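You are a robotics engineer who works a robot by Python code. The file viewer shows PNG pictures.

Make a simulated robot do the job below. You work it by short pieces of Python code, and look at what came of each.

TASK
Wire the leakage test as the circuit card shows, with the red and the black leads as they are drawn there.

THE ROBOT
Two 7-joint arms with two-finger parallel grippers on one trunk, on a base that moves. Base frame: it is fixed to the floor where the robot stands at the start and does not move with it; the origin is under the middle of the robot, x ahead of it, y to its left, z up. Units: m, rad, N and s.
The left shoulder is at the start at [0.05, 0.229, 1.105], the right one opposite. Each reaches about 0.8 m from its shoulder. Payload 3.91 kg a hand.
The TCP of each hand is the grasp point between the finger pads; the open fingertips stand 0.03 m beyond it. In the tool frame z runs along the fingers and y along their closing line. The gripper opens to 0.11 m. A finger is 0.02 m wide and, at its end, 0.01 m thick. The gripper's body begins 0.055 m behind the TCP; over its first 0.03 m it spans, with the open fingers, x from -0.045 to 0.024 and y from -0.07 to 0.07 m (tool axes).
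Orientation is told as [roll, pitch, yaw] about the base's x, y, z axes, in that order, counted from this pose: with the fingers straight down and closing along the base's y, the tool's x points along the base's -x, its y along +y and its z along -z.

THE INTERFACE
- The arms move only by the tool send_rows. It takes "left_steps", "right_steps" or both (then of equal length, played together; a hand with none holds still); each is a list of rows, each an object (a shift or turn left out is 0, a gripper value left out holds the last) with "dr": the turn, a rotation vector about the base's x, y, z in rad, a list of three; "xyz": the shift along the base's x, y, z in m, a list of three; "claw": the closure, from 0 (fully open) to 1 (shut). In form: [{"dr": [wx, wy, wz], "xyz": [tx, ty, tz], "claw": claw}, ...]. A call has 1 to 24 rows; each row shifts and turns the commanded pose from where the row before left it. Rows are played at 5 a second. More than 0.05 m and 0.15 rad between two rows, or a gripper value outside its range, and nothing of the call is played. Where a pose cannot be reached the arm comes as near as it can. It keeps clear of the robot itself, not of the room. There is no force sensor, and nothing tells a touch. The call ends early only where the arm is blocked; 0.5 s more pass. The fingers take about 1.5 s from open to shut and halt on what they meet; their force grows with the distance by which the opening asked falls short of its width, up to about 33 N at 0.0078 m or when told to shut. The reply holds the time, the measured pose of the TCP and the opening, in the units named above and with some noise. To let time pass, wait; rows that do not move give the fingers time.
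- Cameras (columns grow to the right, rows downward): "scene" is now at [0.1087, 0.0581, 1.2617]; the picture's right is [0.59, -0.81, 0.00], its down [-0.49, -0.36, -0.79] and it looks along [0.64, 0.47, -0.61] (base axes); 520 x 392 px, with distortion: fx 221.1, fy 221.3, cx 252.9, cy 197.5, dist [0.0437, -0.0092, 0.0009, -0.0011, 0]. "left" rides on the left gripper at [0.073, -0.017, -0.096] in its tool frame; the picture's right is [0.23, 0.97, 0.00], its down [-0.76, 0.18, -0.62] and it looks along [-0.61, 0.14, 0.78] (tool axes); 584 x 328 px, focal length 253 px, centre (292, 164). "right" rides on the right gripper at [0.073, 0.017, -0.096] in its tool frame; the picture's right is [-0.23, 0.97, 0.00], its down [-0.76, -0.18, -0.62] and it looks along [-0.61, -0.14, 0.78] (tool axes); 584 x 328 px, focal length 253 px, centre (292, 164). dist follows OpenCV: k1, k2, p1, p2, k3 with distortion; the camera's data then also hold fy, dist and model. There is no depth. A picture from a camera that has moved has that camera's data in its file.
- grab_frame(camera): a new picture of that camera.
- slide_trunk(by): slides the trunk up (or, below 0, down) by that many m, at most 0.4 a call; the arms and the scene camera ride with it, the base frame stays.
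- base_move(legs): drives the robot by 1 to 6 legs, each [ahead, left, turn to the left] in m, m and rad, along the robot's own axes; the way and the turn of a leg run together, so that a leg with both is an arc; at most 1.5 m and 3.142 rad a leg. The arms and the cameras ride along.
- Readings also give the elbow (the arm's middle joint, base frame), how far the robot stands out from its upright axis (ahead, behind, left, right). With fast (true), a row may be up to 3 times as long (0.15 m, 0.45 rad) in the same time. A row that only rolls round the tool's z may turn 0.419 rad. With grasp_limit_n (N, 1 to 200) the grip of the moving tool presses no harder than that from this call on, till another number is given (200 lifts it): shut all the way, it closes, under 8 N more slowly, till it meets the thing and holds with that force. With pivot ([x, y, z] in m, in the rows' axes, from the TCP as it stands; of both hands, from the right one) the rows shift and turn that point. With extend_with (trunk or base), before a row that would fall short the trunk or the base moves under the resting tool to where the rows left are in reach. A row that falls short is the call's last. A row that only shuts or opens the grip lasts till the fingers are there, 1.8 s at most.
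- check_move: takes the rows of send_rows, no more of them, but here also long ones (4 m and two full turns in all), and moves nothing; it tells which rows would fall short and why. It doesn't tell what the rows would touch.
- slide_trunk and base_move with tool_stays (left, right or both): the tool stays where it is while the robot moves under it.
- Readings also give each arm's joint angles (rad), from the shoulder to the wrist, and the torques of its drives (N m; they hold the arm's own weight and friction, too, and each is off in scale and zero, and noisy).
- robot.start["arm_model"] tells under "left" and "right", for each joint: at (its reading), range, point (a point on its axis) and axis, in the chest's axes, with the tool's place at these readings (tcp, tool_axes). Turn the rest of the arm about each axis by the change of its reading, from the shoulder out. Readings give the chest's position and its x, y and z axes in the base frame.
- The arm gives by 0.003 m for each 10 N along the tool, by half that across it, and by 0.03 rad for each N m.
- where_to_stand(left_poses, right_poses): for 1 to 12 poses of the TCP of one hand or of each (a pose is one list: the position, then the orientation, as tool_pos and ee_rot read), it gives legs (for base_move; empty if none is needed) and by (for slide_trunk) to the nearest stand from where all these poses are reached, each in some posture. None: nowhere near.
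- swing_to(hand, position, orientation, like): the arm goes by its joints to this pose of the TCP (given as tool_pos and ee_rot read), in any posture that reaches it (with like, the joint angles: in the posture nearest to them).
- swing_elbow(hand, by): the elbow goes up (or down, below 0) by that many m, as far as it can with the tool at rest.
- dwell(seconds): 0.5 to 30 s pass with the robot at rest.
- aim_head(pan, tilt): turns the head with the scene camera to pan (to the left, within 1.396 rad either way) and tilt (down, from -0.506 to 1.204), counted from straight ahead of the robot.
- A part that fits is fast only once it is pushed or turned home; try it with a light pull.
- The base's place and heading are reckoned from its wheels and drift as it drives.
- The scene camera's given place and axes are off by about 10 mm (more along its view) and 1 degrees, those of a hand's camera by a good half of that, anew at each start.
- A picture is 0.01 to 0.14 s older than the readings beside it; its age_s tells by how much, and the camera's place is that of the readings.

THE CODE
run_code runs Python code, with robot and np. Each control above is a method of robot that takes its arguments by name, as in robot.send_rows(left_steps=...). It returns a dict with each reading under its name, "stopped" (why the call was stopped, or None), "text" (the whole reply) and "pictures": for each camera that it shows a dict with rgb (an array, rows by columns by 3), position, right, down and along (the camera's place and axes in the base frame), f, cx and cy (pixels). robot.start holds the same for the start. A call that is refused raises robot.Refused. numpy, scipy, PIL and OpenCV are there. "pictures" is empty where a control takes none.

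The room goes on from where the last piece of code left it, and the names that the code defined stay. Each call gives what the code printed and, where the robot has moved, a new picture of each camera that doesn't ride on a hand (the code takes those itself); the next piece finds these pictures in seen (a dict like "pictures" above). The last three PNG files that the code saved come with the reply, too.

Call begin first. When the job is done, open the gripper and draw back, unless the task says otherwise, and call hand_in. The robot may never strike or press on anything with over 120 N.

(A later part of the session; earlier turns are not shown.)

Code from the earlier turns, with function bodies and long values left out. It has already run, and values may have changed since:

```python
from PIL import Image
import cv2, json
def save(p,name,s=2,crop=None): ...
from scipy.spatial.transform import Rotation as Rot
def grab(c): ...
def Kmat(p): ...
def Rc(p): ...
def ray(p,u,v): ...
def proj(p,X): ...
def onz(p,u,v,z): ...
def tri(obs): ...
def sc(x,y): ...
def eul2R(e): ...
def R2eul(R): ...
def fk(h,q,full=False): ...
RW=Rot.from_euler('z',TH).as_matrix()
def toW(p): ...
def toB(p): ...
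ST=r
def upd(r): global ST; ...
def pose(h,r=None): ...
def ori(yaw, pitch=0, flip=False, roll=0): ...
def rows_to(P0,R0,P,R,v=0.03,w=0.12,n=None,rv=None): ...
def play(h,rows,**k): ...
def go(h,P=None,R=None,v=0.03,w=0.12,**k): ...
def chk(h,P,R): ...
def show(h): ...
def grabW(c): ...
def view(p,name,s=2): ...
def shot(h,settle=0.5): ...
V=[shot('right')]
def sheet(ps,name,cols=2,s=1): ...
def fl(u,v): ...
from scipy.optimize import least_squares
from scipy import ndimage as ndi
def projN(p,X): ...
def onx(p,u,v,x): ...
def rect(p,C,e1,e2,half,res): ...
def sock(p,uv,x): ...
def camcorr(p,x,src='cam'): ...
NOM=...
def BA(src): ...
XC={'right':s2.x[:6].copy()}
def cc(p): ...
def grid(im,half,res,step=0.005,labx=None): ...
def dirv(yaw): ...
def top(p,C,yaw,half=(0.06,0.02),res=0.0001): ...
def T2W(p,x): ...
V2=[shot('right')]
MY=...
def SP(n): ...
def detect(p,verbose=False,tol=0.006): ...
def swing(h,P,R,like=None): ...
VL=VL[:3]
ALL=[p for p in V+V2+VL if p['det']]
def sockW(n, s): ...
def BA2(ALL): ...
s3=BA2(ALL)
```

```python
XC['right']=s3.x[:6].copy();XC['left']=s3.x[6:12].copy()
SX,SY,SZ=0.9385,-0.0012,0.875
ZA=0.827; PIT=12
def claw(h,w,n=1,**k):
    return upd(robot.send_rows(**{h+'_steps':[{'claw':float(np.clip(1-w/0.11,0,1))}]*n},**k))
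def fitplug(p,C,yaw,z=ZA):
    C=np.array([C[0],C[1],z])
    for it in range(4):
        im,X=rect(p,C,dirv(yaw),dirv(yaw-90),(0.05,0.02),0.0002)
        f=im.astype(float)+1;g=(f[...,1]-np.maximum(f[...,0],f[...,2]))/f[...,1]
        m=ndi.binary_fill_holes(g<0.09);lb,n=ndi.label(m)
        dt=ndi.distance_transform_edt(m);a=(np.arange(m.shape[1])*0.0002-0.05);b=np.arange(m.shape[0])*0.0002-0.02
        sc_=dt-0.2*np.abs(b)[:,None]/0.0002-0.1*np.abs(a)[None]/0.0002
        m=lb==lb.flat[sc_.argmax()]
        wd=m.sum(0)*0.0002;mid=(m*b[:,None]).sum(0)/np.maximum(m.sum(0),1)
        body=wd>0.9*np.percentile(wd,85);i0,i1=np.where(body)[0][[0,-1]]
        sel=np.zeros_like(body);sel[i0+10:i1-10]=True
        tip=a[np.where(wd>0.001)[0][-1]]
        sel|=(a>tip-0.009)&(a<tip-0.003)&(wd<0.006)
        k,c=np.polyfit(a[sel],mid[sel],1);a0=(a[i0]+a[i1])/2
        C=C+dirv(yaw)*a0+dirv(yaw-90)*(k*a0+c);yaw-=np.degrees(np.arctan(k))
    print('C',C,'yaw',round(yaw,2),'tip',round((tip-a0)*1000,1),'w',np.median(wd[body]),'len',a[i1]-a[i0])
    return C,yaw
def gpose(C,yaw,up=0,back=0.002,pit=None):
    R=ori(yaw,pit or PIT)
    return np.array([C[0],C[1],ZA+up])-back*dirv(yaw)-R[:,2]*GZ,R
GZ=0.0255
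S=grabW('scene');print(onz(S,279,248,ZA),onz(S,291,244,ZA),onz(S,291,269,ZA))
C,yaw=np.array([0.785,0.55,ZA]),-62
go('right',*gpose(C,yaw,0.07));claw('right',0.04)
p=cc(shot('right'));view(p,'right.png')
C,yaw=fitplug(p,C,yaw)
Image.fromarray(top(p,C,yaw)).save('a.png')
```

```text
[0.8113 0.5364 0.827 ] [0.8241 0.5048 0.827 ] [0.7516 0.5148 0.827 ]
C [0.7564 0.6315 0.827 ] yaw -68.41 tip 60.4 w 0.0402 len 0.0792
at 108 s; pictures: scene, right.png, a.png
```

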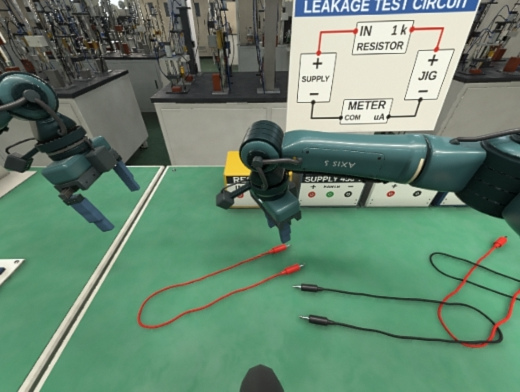

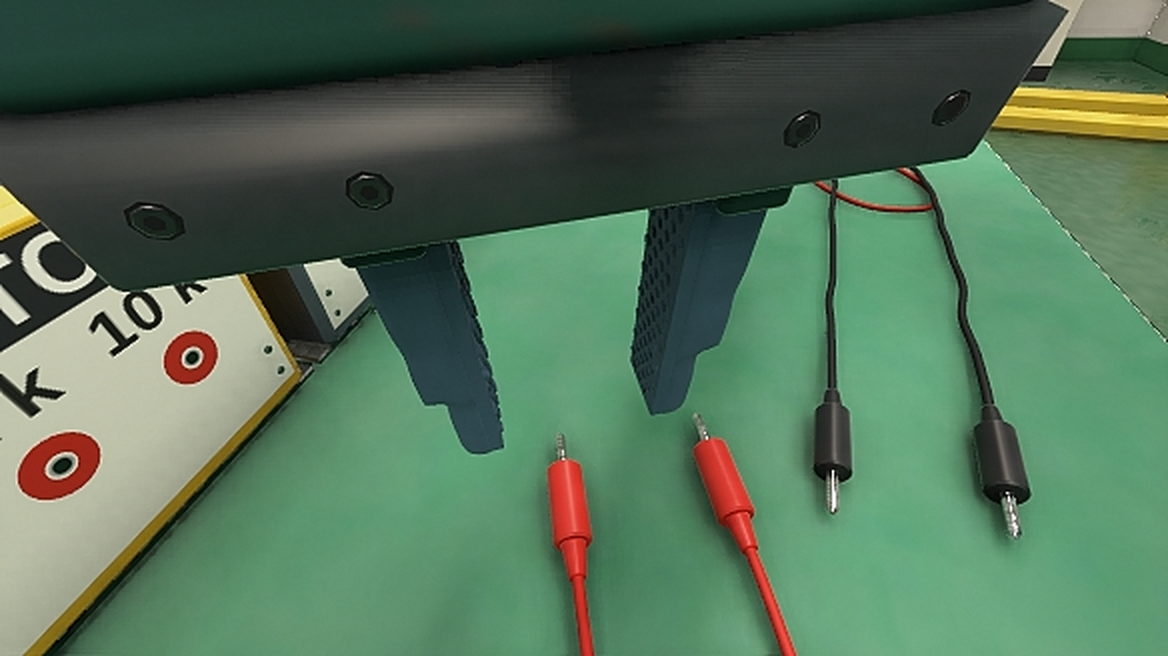

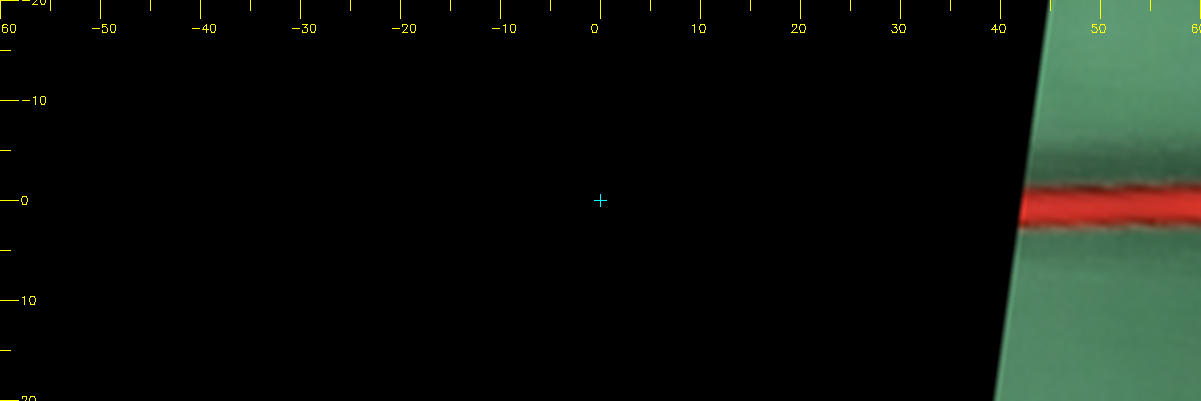

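```python
def seed(p,tip,rear):  # pixels in the doubled, upright view
    a=onz(p,*fl(tip[0]/2-.25,tip[1]/2-.25),ZA);b=onz(p,*fl(rear[0]/2-.25,rear[1]/2-.25),ZA)
    yaw=np.degrees(np.arctan2(*(a-b)[[1,0]]));return a-0.034*dirv(yaw),yaw
C,yaw=fitplug(p,*seed(p,(560,432),(577,575)))
CA2,yA2=fitplug(p,*seed(p,(697,412),(750,547)))
Image.fromarray(np.vstack([top(p,C,yaw),top(p,CA2,yA2)])).save('a.png')
```

```text
C [0.7909 0.5445 0.827 ] yaw -67.35 tip 29.2 w 0.0152 len 0.0336
C [0.7354 0.5216 0.827 ] yaw -67.68 tip 27.0 w 0.016 len 0.032400000000000005
at 108 s; pictures: a.png
```

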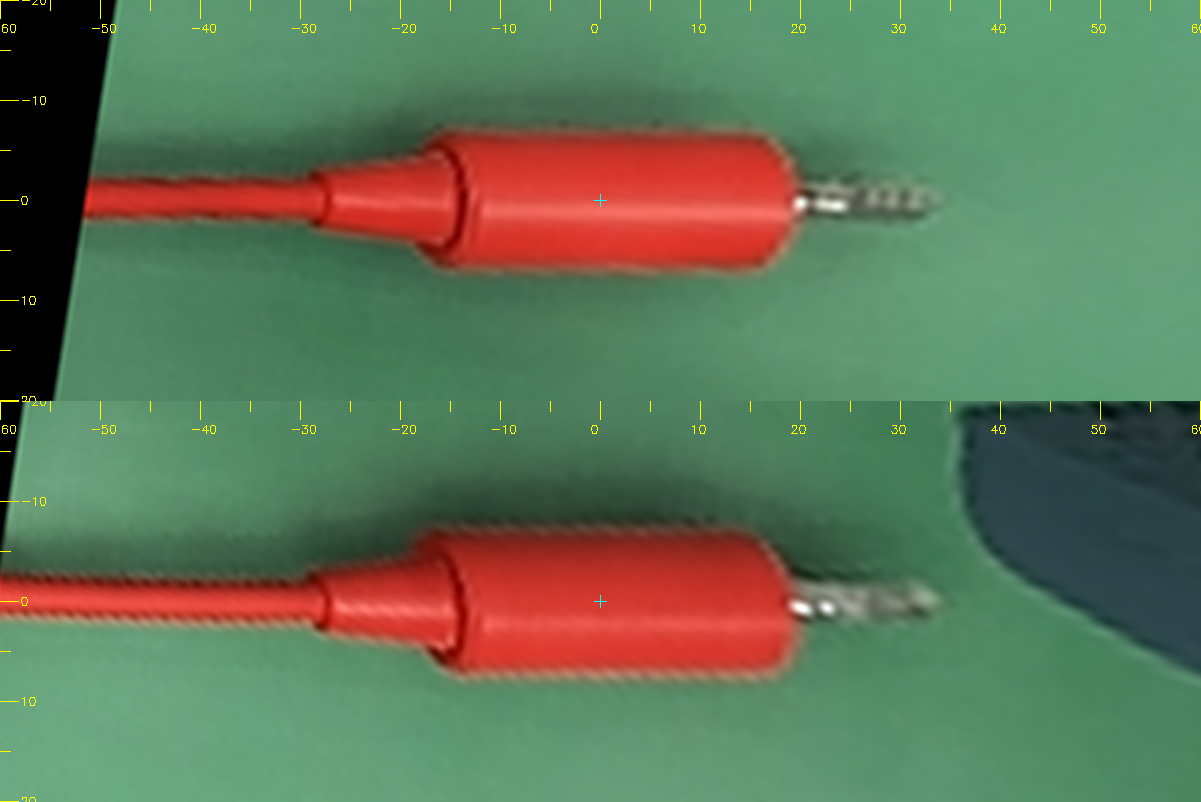

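```python
GZ=0.026
go('right',*gpose(C,yaw,0.02),v=0.02)
p=cc(shot('right'));C,yaw=fitplug(p,C,yaw)
go('right',*gpose(C,yaw,0.0),v=0.007)
p=cc(shot('right'));show('right');print(gpose(C,yaw)[0])
view(p,'right.png')
Image.fromarray(top(p,C,yaw,(0.06,0.03))).save('a.png')
```

```text
C [0.7914 0.5446 0.827 ] yaw -67.76 tip 32.0 w 0.015000000000000001 len 0.0348
right [0.7888 0.5516 0.8519] [  0.1 -11.7 -67.8] w 0.0398 q [1.452, 0.284, -1.642, 1.573, -1.812, 1.63, -0.654] elbow [0.6765 0.3052 1.0746]
[0.7886 0.5515 0.8524]
at 111 s; pictures: scene, right.png, a.png
```

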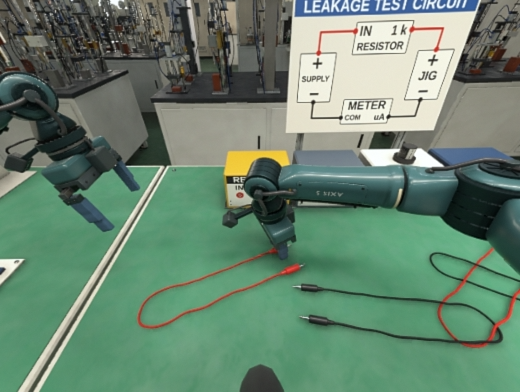

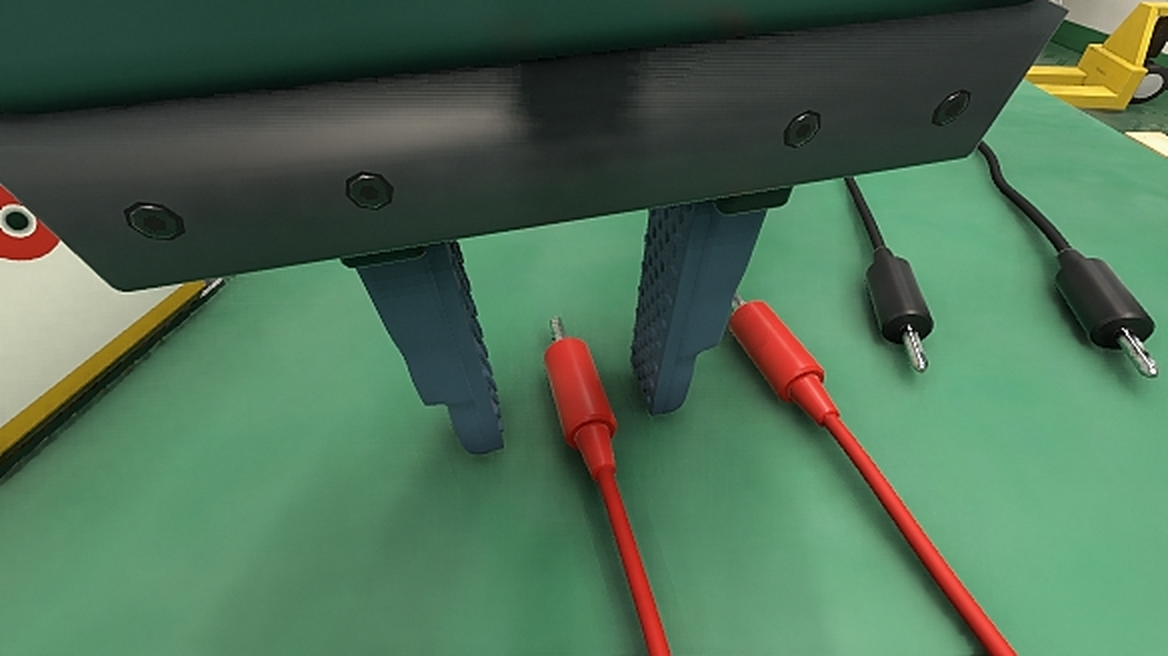

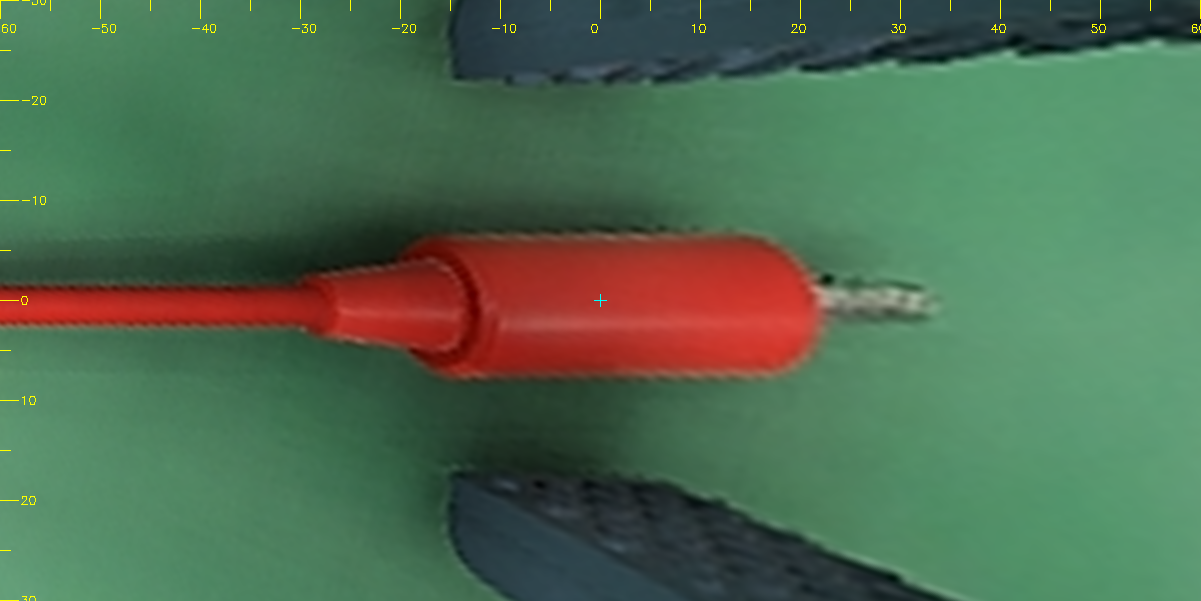

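```python
FY=0.0022
def gpose(C,yaw,up=0,back=0.002,pit=None):
    R=ori(yaw,pit or PIT)
    return np.array([C[0],C[1],ZA+up])-back*dirv(yaw)-R[:,2]*GZ-R[:,1]*FY,R
go('right',*gpose(C,yaw,0.0))
claw('right',0.018);claw('right',0.0)
pg=cc(shot('right'));show('right')
go('right',pose('right')[0]+[0,0,0.048],v=0.012)
pl=cc(shot('right'));show('right')
view(pl,'right.png')
def inhand(p,half=(0.05,0.02)):
    Rr=p['R']@ori(0,PIT).T
    return grid(rect(p,T2W(p,[0,FY,GZ]),Rr[:,0],-Rr[:,1],half,0.0001)[0],half,0.0001)
Image.fromarray(np.vstack([inhand(pg),inhand(pl)])).save('a.png')
```

```text
right [0.7877 0.5497 0.8528] [ -0.1 -12.2 -67.7] w 0.0123 q [1.456, 0.284, -1.644, 1.58, -1.81, 1.639, -0.648] elbow [0.6769 0.3036 1.0723]
right [0.7866 0.5506 0.8997] [ -0.1 -12.2 -67.7] w 0.0123 q [1.527, 0.293, -1.59, 1.609, -1.738, 1.714, -0.644] elbow [0.6775 0.3028 1.0955]
at 116 s; pictures: scene, right.png, a.png
```

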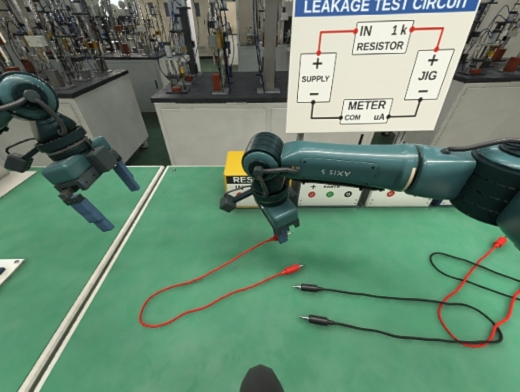

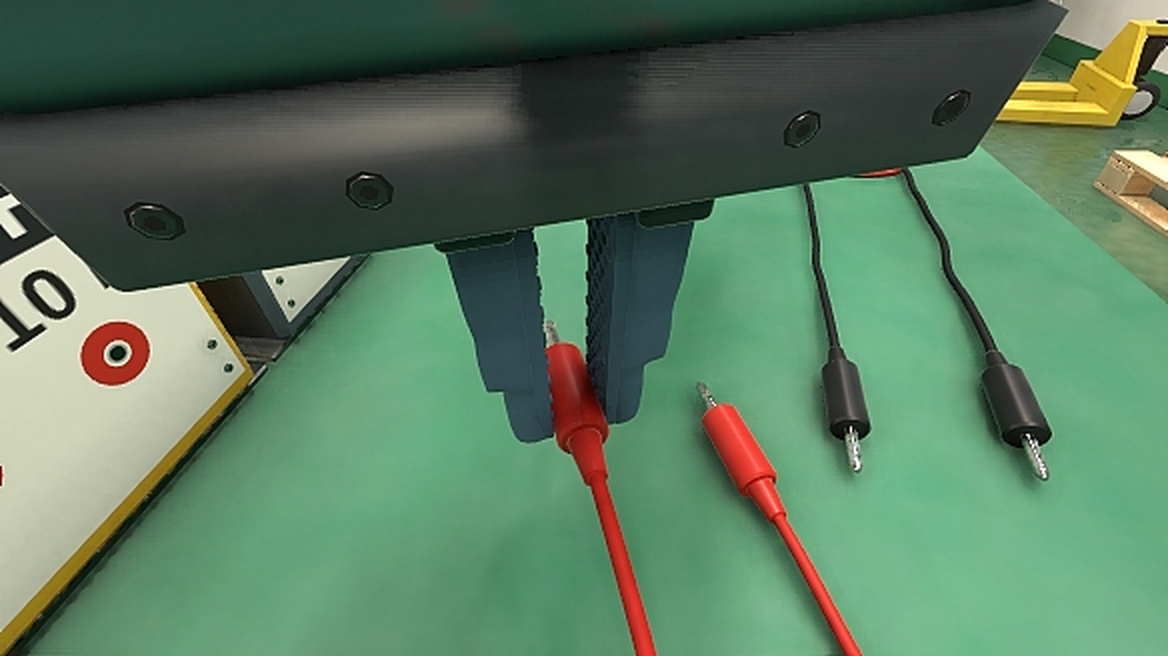

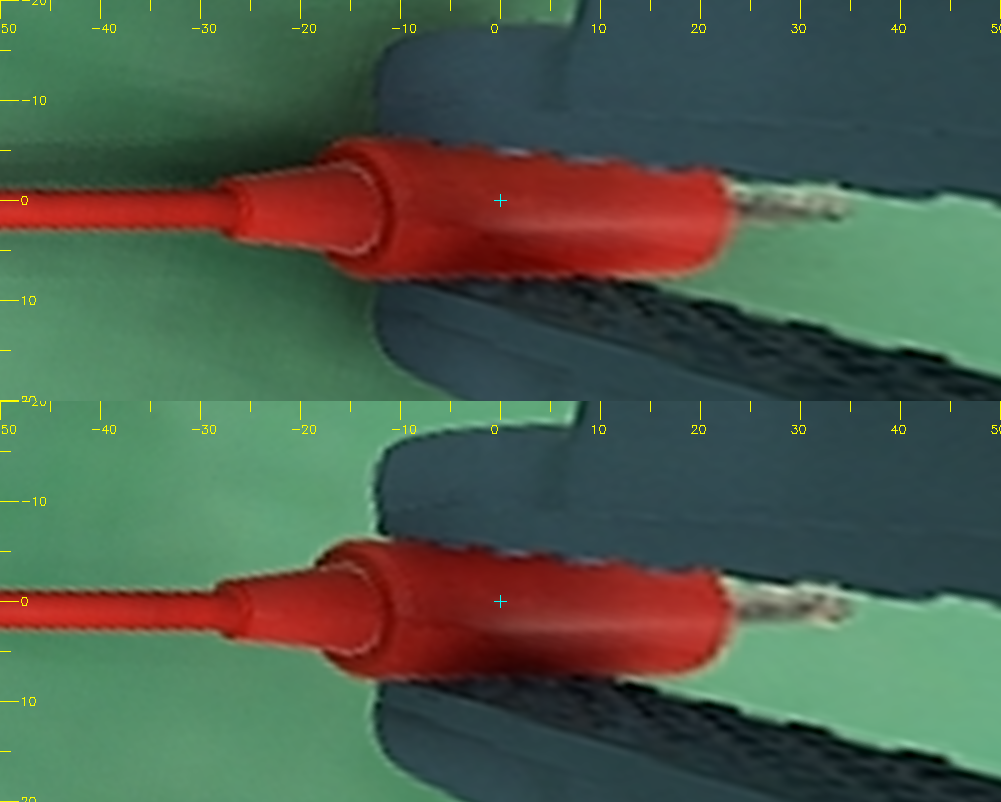

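```python
def tiptool(along,right=0,up=0):
    return np.array([0,FY,GZ])+ori(0,PIT).T@np.array([along,-right,up])
TIP=tiptool(0.0347,0.0006)
RI=ori(0,PIT)
def ipose(n,gap,dy=0,dz=0): return SP(n)+[-gap,dy,dz]-RI@TIP
print(ipose('IN',0.0),chk('right',ipose('IN',-0.02),RI))
go('right',[0.80,0.60,0.915],ori(-30,PIT),v=0.02,w=0.08)
go('right',ipose('IN',0.04),RI,v=0.02,w=0.08)
go('right',ipose('IN',0.015),RI,v=0.01)
go('left',[0.875,0.80,0.90],ori(-92,20),v=0.02)
pr=cc(shot('right'));pl=cc(shot('left'));show('right');show('left')
view(pr,'right.png');view(pl,'left.png')
```

```text
[0.8984 0.6442 0.9004] every row is in reach
right [0.8844 0.6426 0.9008] [  0.2 -12.    0.1] w 0.0123 q [1.543, 0.016, -1.602, 1.093, -1.766, 1.429, -2.047] elbow [0.6866 0.3881 1.0994]
left [0.8732 0.7993 0.9011] [ -0.5 -19.9 -92.1] w 0.1101 q [1.587, 0.71, -1.696, 1.325, -1.223, 1.288, 2.08] elbow [0.6225 1.0182 1.1113]
at 123 s; pictures: scene, right.png, left.png
```

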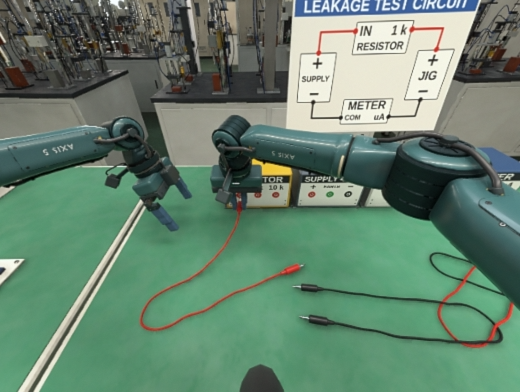

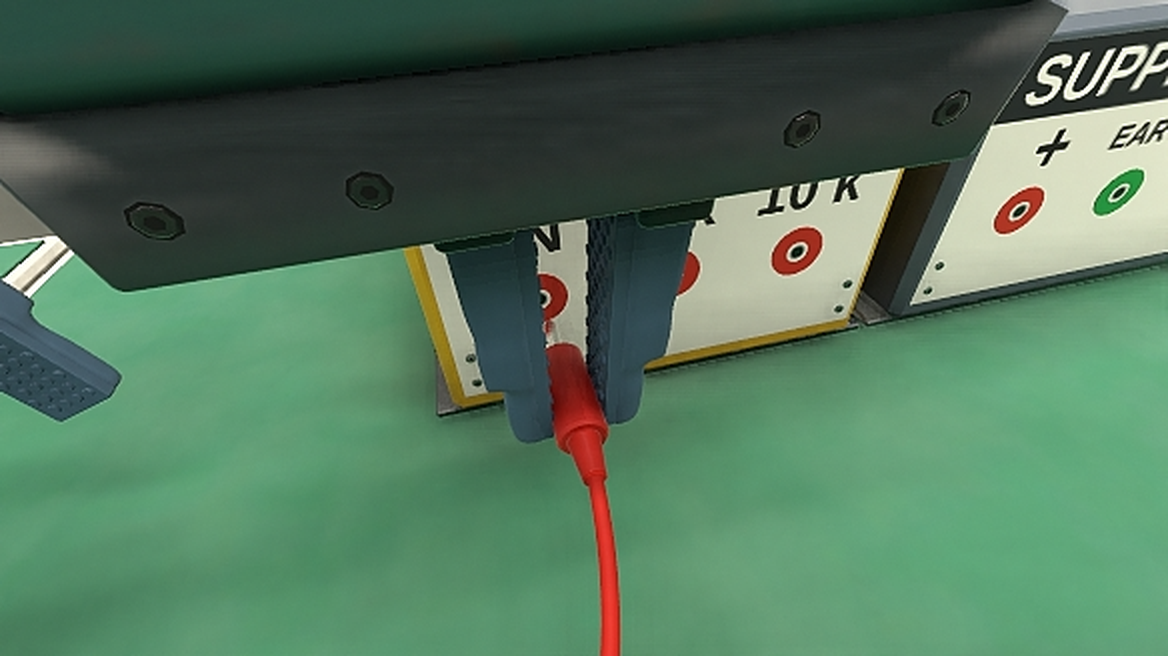

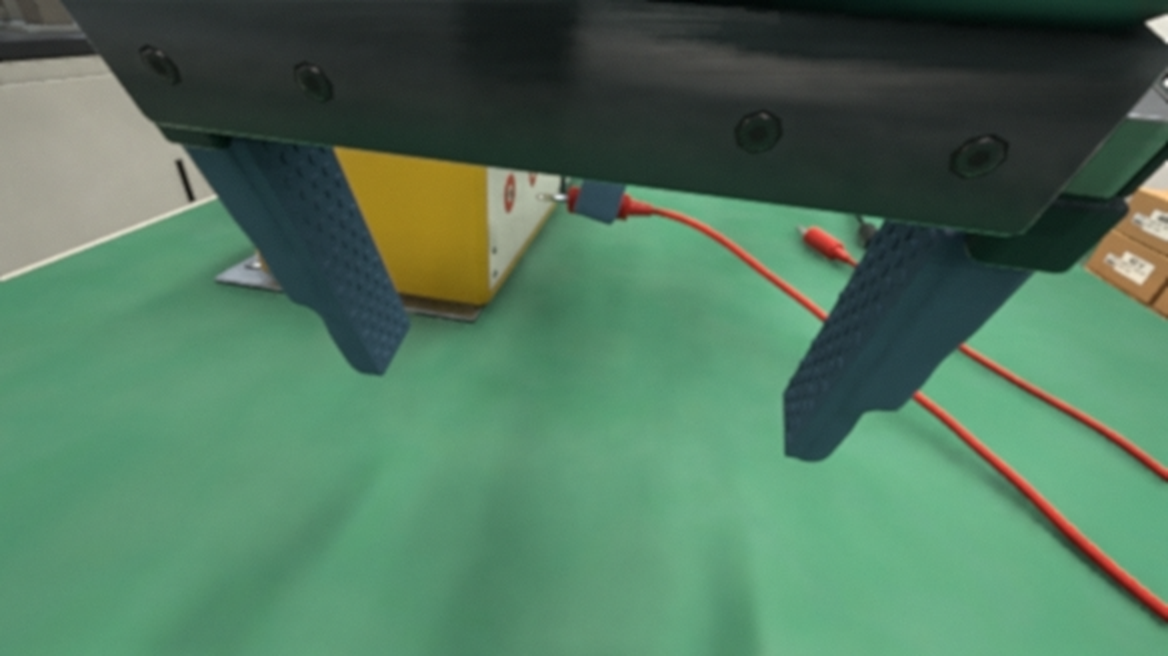

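```python
def refine(p,det=None):
    det=detect(p) if det is None else det
    if not det: print('no sockets');return p,np.zeros(6)
    def f(e):
        c=camcorr(p,e,'cam');return np.r_[np.concatenate([(projN(c,SP(k))-uv)/0.12 for k,uv in det.items()]),e/([0.0008]*3+[0.0015]*3)]
    s=least_squares(f,np.zeros(6),x_scale=0.001)
    return camcorr(p,s.x,'cam'),s.x
def tipW(p0,p):  # tip carried with the refined camera
    return p['position']+Rc(p)@(Rc(p0).T@(T2W(p0,TIP)-p0['position']))
def front(p0,n):
    det=detect(p0);p,e=refine(p0,det);T=tipW(p0,p)
    h=(0.02,0.025);res=0.0001
    im=grid(rect(p,SP(n),[0,-1,0],[0,0,-1],h,res)[0],h,res)
    cv2.circle(im,(200,250),100,(0,255,255),1)
    t=onx(p,*projN(p,T),SX)-SP(n);cv2.drawMarker(im,(int(200-t[1]/res),int(250-t[2]/res)),(255,0,255),cv2.MARKER_CROSS,14,1)
    print(n,list(det),'tip-socket mm',(T-SP(n))*1000)
    return im,T-SP(n)
def side(p0,n):
    det=detect(p0);p,e=refine(p0,det);h=(0.04,0.025);res=0.0001
    print('side',list(det),e*1000)
    im=grid(rect(p,SP(n)+[-0.03,0,0],[-1,0,0],[0,0,-1],h,res)[0],h,res)
    for u in range(0,800,20): cv2.line(im,(u,250),(u+4,250),(0,255,255),1)
    cv2.drawMarker(im,(100,250),(0,255,255),cv2.MARKER_CROSS,14,1)
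    return im
a,d=front(pr,'IN');Image.fromarray(np.hstack([a,side(pl,'IN')])).save('a.png')
```

```text
IN ['10k', 'S+', 'SE'] tip-socket mm [-14.956   -0.7116   1.2781]
side ['IN'] [ 0.0539 -0.3618  0.0873  0.3655  0.0393 -0.0631]
at 123 s; pictures: a.png
```

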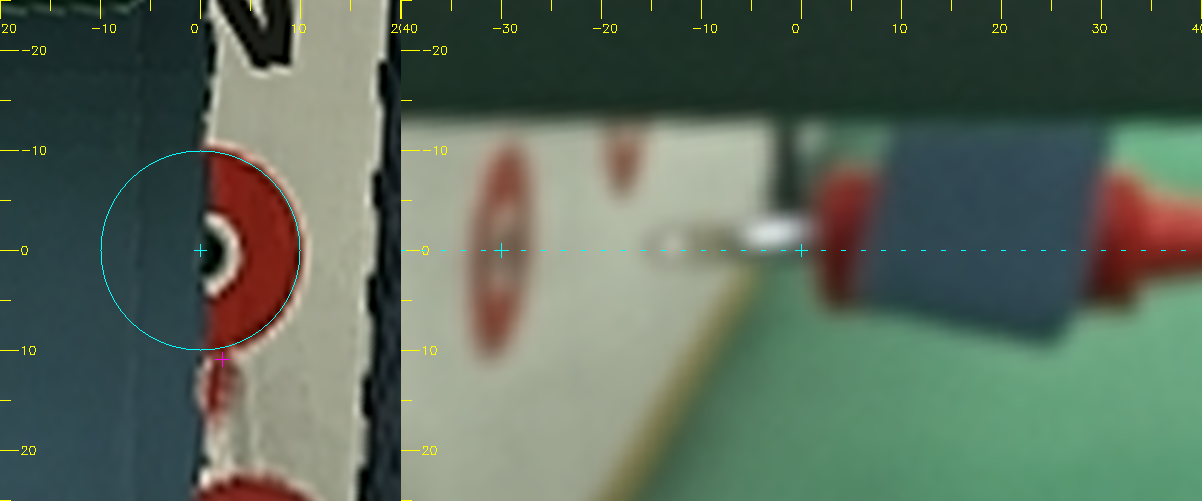

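```python
def rel(h,d,v=0.005,dr=(0,0,0),pad=0,**k):
    d=np.array(d,float);n=max(1,int(np.ceil(np.linalg.norm(d)/v)))
    return play(h,[{'xyz':list(map(float,toB(d/n))),'dr':list(map(float,toB(np.array(dr)/n)))}]*n+[{}]*pad,**k)
def look(n,left=True):
    global pr,pl
    pr=cc(shot('right'));a,d=front(pr,n)
    if left: pl=cc(shot('left',0.5));a=np.hstack([a,side(pl,n)])
    Image.fromarray(a).save('a.png');return d
rel('right',np.array([-0.003,0,0.0001])-d)
d=look('IN')
```

```text
IN ['10k', 'S+'] tip-socket mm [-2.7149  0.4689 -0.3092]
no sockets
side [] [0. 0. 0. 0. 0. 0.]
at 125 s; pictures: scene, a.png
```

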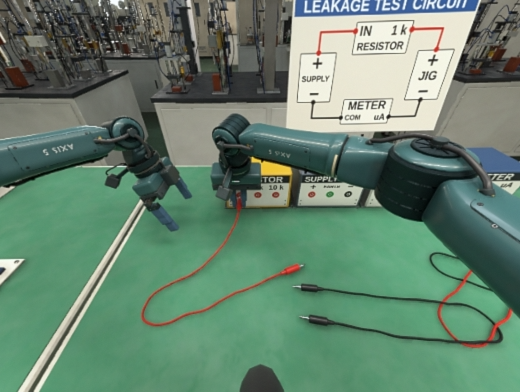

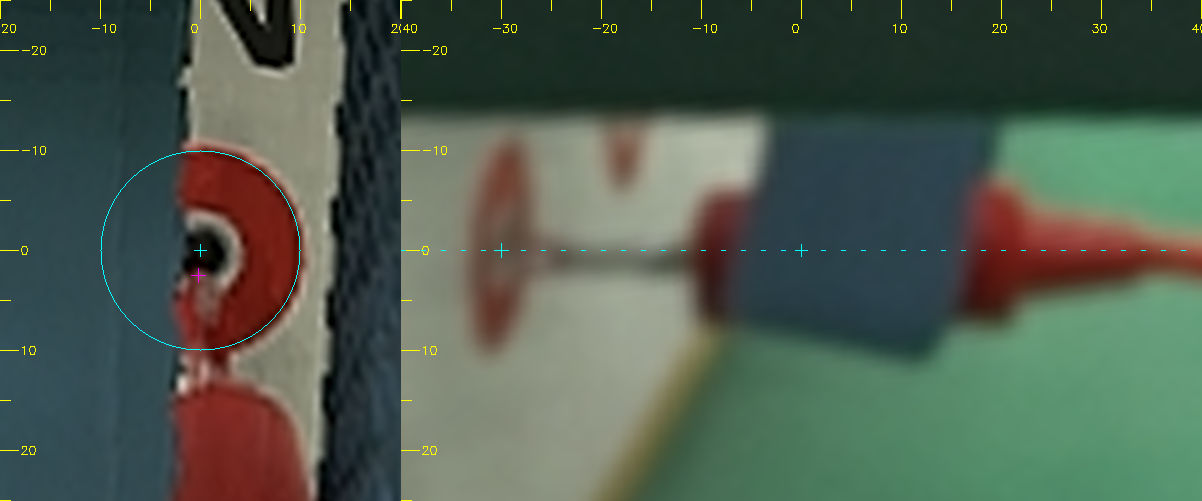

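```python
rel('right',[0.001,-0.0004,0.0006],pad=1)
rel('right',[0.007,0,0],v=0.002)
d=look('IN');show('right');print(ST['right_joint torques'])
```

```text
IN ['1k', '10k', 'S+'] tip-socket mm [4.0219 0.8693 1.4518]
no sockets
side [] [0. 0. 0. 0. 0. 0.]
right [0.9025 0.6437 0.9011] [  0.2 -11.9   0.1] w 0.0123 q [1.539, -0.031, -1.597, 0.96, -1.754, 1.417, -2.135] elbow [0.6846 0.4035 1.0983]
[15.45, 1.11, 3.89, -1.91, -0.87, -0.09, 0.15]
at 128 s; pictures: scene, a.png
```

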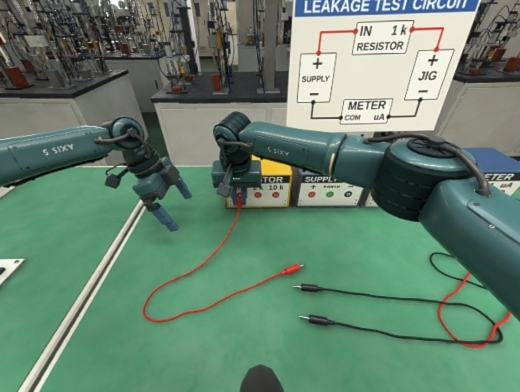

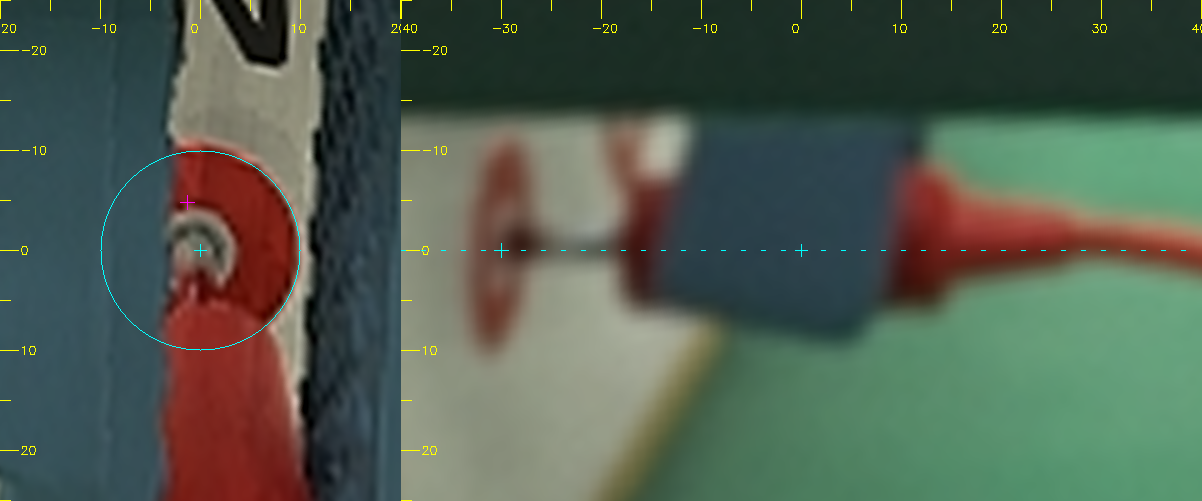

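```python
rel('right',[0.008,-0.0007,-0.0011],v=0.002)
d=look('IN');print(ST['right_joint torques'])
rel('right',[0.0185-d[0],-d[1]*0.7,-d[2]*0.7],v=0.002)
d=look('IN');show('right');print(ST['right_joint torques'])
```

```text
IN ['1k', '10k', 'S+'] tip-socket mm [11.2357  0.1976  0.8761]
no sockets
side [] [0. 0. 0. 0. 0. 0.]
[15.22, 0.78, 3.43, -2.32, -1.06, -0.61, 0.12]
IN ['1k', '10k', 'S+'] tip-socket mm [16.6328  0.2651  0.9638]
no sockets
side [] [0. 0. 0. 0. 0. 0.]
right [0.9152 0.6438 0.9012] [  0.4 -11.7  -0.1] w 0.0123 q [1.538, -0.07, -1.592, 0.859, -1.745, 1.408, -2.194] elbow [0.6831 0.4141 1.0965]
[15.12, 2.77, 2.57, -3.5, -1.79, -0.89, 0.17]
at 132 s; pictures: scene, a.png
```

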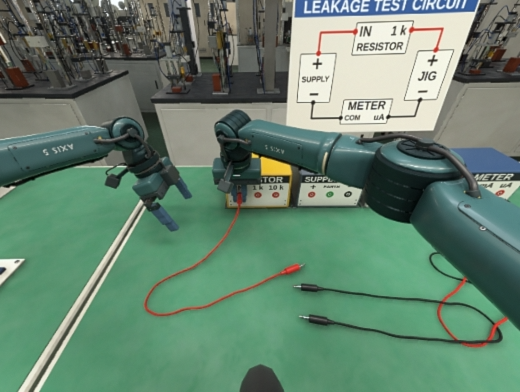

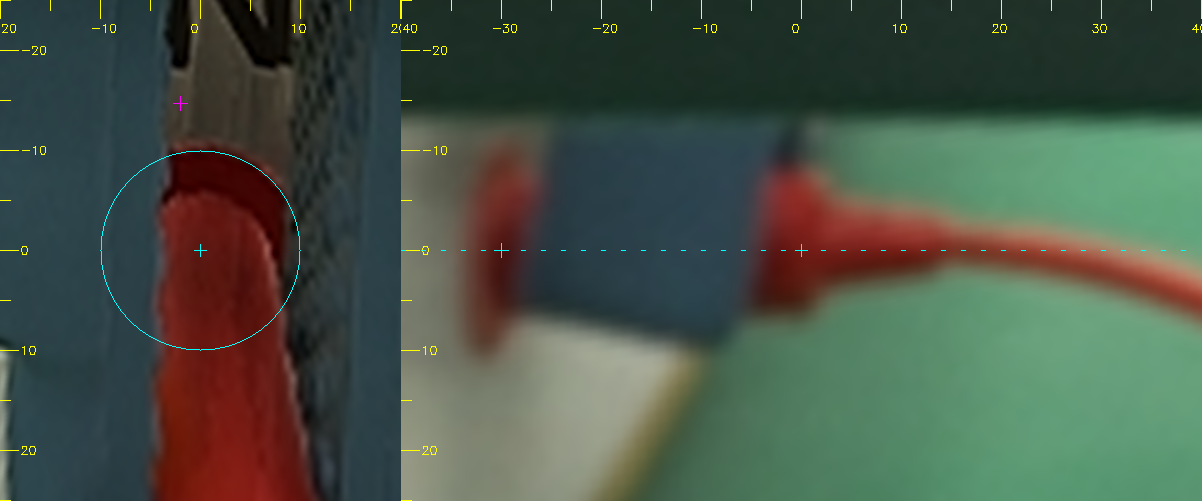

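```python
def force(h='right'):
    q=ST[h+'_joint angles'];t=ST[h+'_joint torques'];return round(float(np.hypot(t[4],t[5])/0.21),1)
rel('right',[0.0035,-0.0002,-0.0006],v=0.001)
d=look('IN');show('right');print(ST['right_joint torques'],force())
Image.fromarray(inhand(pr)).save('b.png')
```

```text
IN ['1k', '10k', 'S+'] tip-socket mm [17.9004 -0.0574  0.4165]
no sockets
side [] [0. 0. 0. 0. 0. 0.]
right [0.9176 0.6438 0.9005] [  0.2 -11.5  -0.2] w 0.0123 q [1.536, -0.079, -1.592, 0.836, -1.74, 1.412, -2.208] elbow [0.6827 0.4147 1.098 ]
[16.09, 2.89, 3.14, -4.09, -2.39, -1.91, 0.1] 14.6
at 134 s; pictures: scene, a.png, b.png
```

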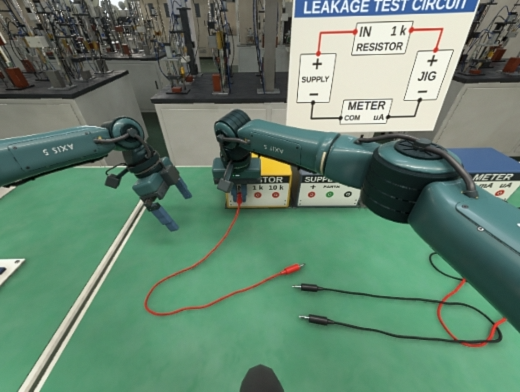

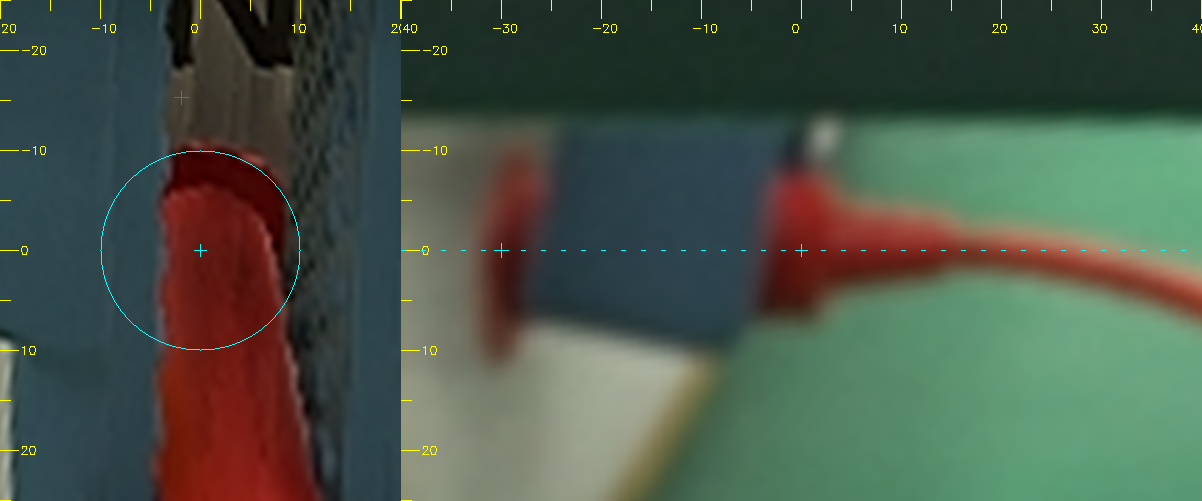

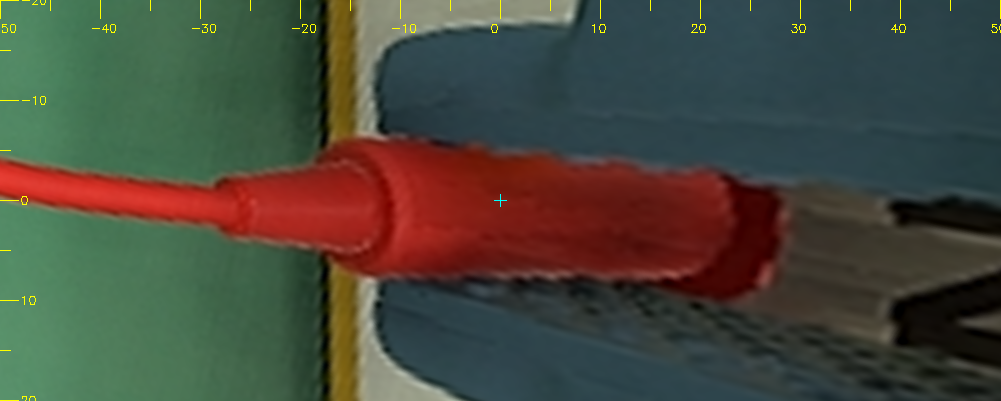

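```python
rel('right',[0.004,0,0],v=0.001)
d=look('IN',False);print(ST['right_joint torques'],force())
rel('right',[-0.001,0,0],v=0.001)
d=look('IN',False);print(ST['right_joint torques'],force())
```

```text
IN ['1k', '10k', 'S+'] tip-socket mm [17.7094  0.164   0.3788]
[17.36, 4.43, 2.26, -5.94, -3.84, -3.38, 0.06] 24.4
IN ['1k', '10k', 'S+'] tip-socket mm [17.8962  0.0739  0.2494]
[16.86, 5.19, 2.18, -5.7, -3.55, -2.73, 0.11] 21.3
at 136 s; pictures: scene, a.png
```

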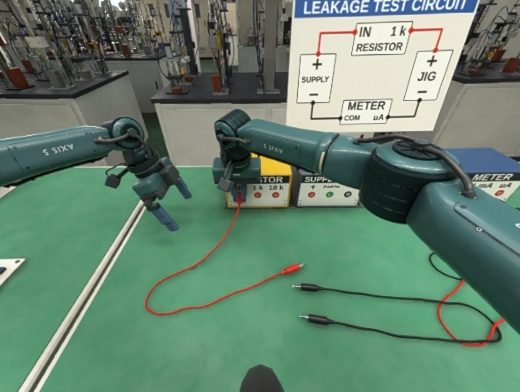

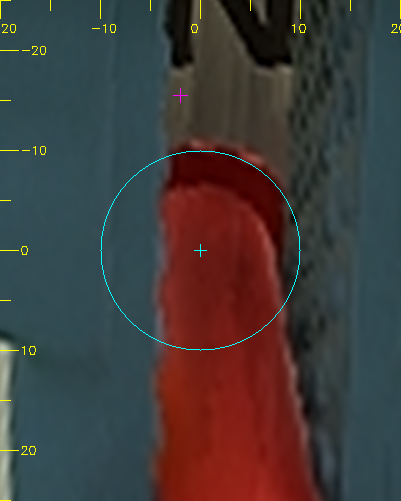

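```python
rel('right',[-0.0065,0,0],v=0.002)
d=look('IN',False);print(ST['right_joint torques'],force())
rel('right',[-0.002,0,0],v=0.001)
d=look('IN',False);print(ST['right_joint torques'],force())
```

```text
IN ['1k', '10k', 'S+'] tip-socket mm [17.7492  0.0756  0.4534]
[14.38, 2.14, 2.38, -2.43, -1.12, -0.22, 0.21] 5.4
IN ['1k', '10k', 'S+'] tip-socket mm [17.5041  0.2092  0.6772]
[14.01, 1.91, 2.49, -1.88, -0.84, 0.12, 0.2] 4.0
at 139 s; pictures: scene, a.png
```

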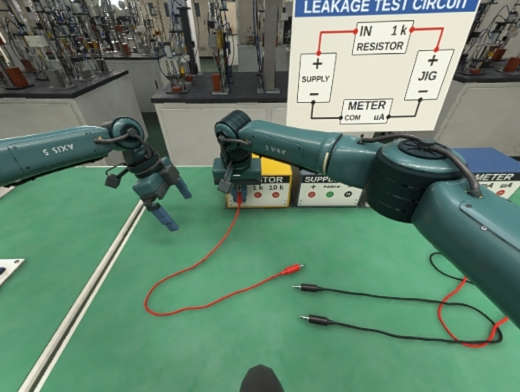

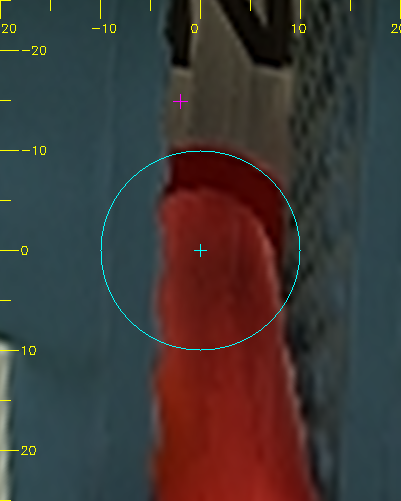

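```python
rel('right',[0.005,0,-0.0003],v=0.002)
d=look('IN',False);print(force())
rel('right',[-0.003,0,0],v=0.002)
claw('right',0.032)
rel('right',[-0.012,0,0.02],v=0.006);rel('right',[-0.04,0,0.03],v=0.015)
pr=cc(shot('right'));pl=cc(shot('left'))
view(pr,'right.png');Image.fromarray(side(pl,'IN')).save('a.png')
```

```text
IN ['1k', '10k', 'S+'] tip-socket mm [17.653   0.1594  0.4278]
14.8
no sockets
side [] [0. 0. 0. 0. 0. 0.]
at 145 s; pictures: scene, right.png, a.png
```

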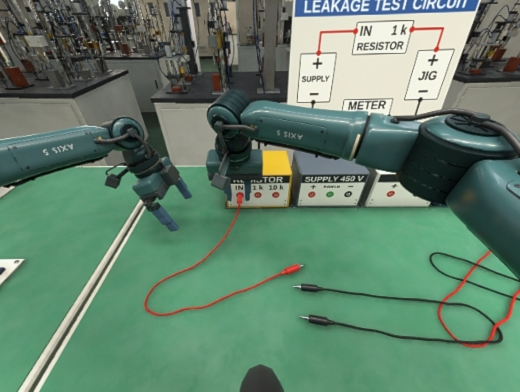

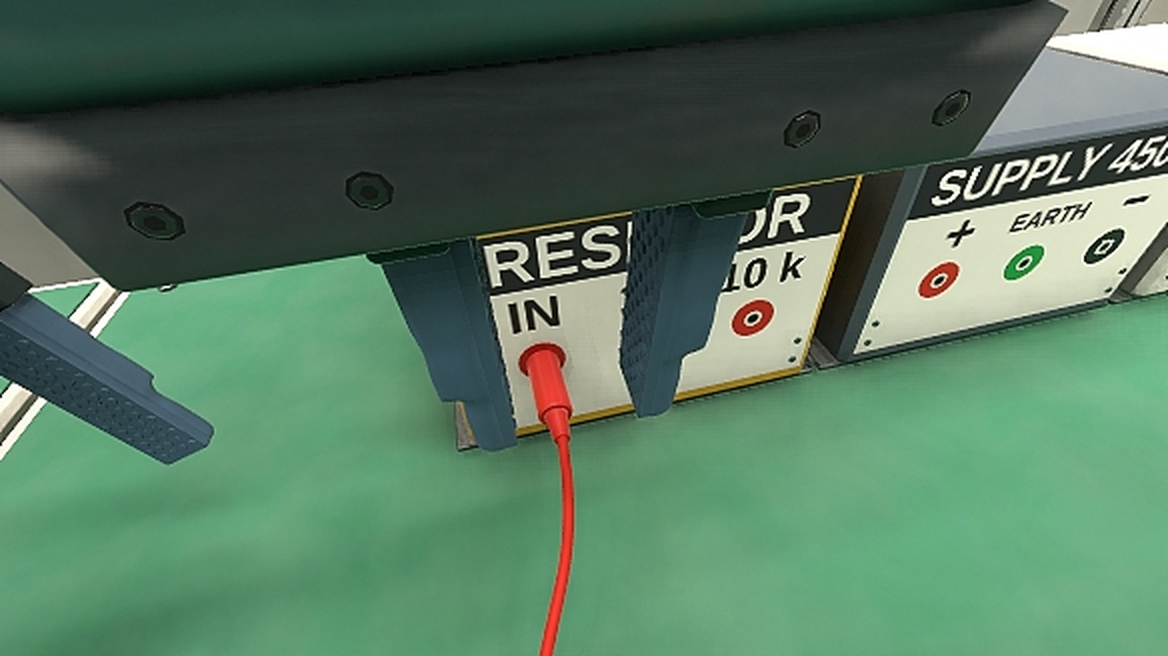

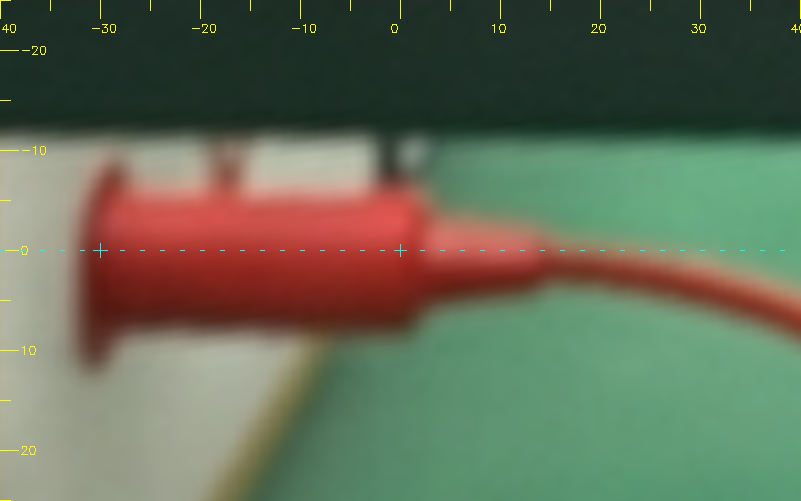

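```python
go('left',[0.80,0.88,0.98],ori(-92,15))
def hover(C,yaw,w=0.036):
    P,R=gpose(C,yaw,0.06)
    go('right',P,R,v=0.025,w=0.1)
    if abs(ST['right_width']-w)>0.003: claw('right',w)
    global p
    p=cc(shot('right'));view(p,'right.png');show('right')
hover(CA2,yA2)
C,yaw=fitplug(p,CA2,yA2)
Image.fromarray(top(p,C,yaw)).save('a.png')
Image.fromarray(np.hstack([grid(rect(cc(V[i]),SP('S-')+[0,0.002,0],[0,-1,0],[0,0,-1],0.02,0.0001)[0],0.02,0.0001) for i in (0,3,6)])).save('b.png')
```

```text
right [0.7325 0.529  0.9137] [ -0.2 -11.8 -68. ] w 0.0354 q [1.562, 0.41, -1.592, 1.874, -1.681, 1.733, -0.494] elbow [0.6684 0.2706 1.1079]
C [0.7029 0.6077 0.827 ] yaw -69.52 tip 61.0 w 0.0402 len 0.078
at 150 s; pictures: scene, right.png, a.png, b.png
```

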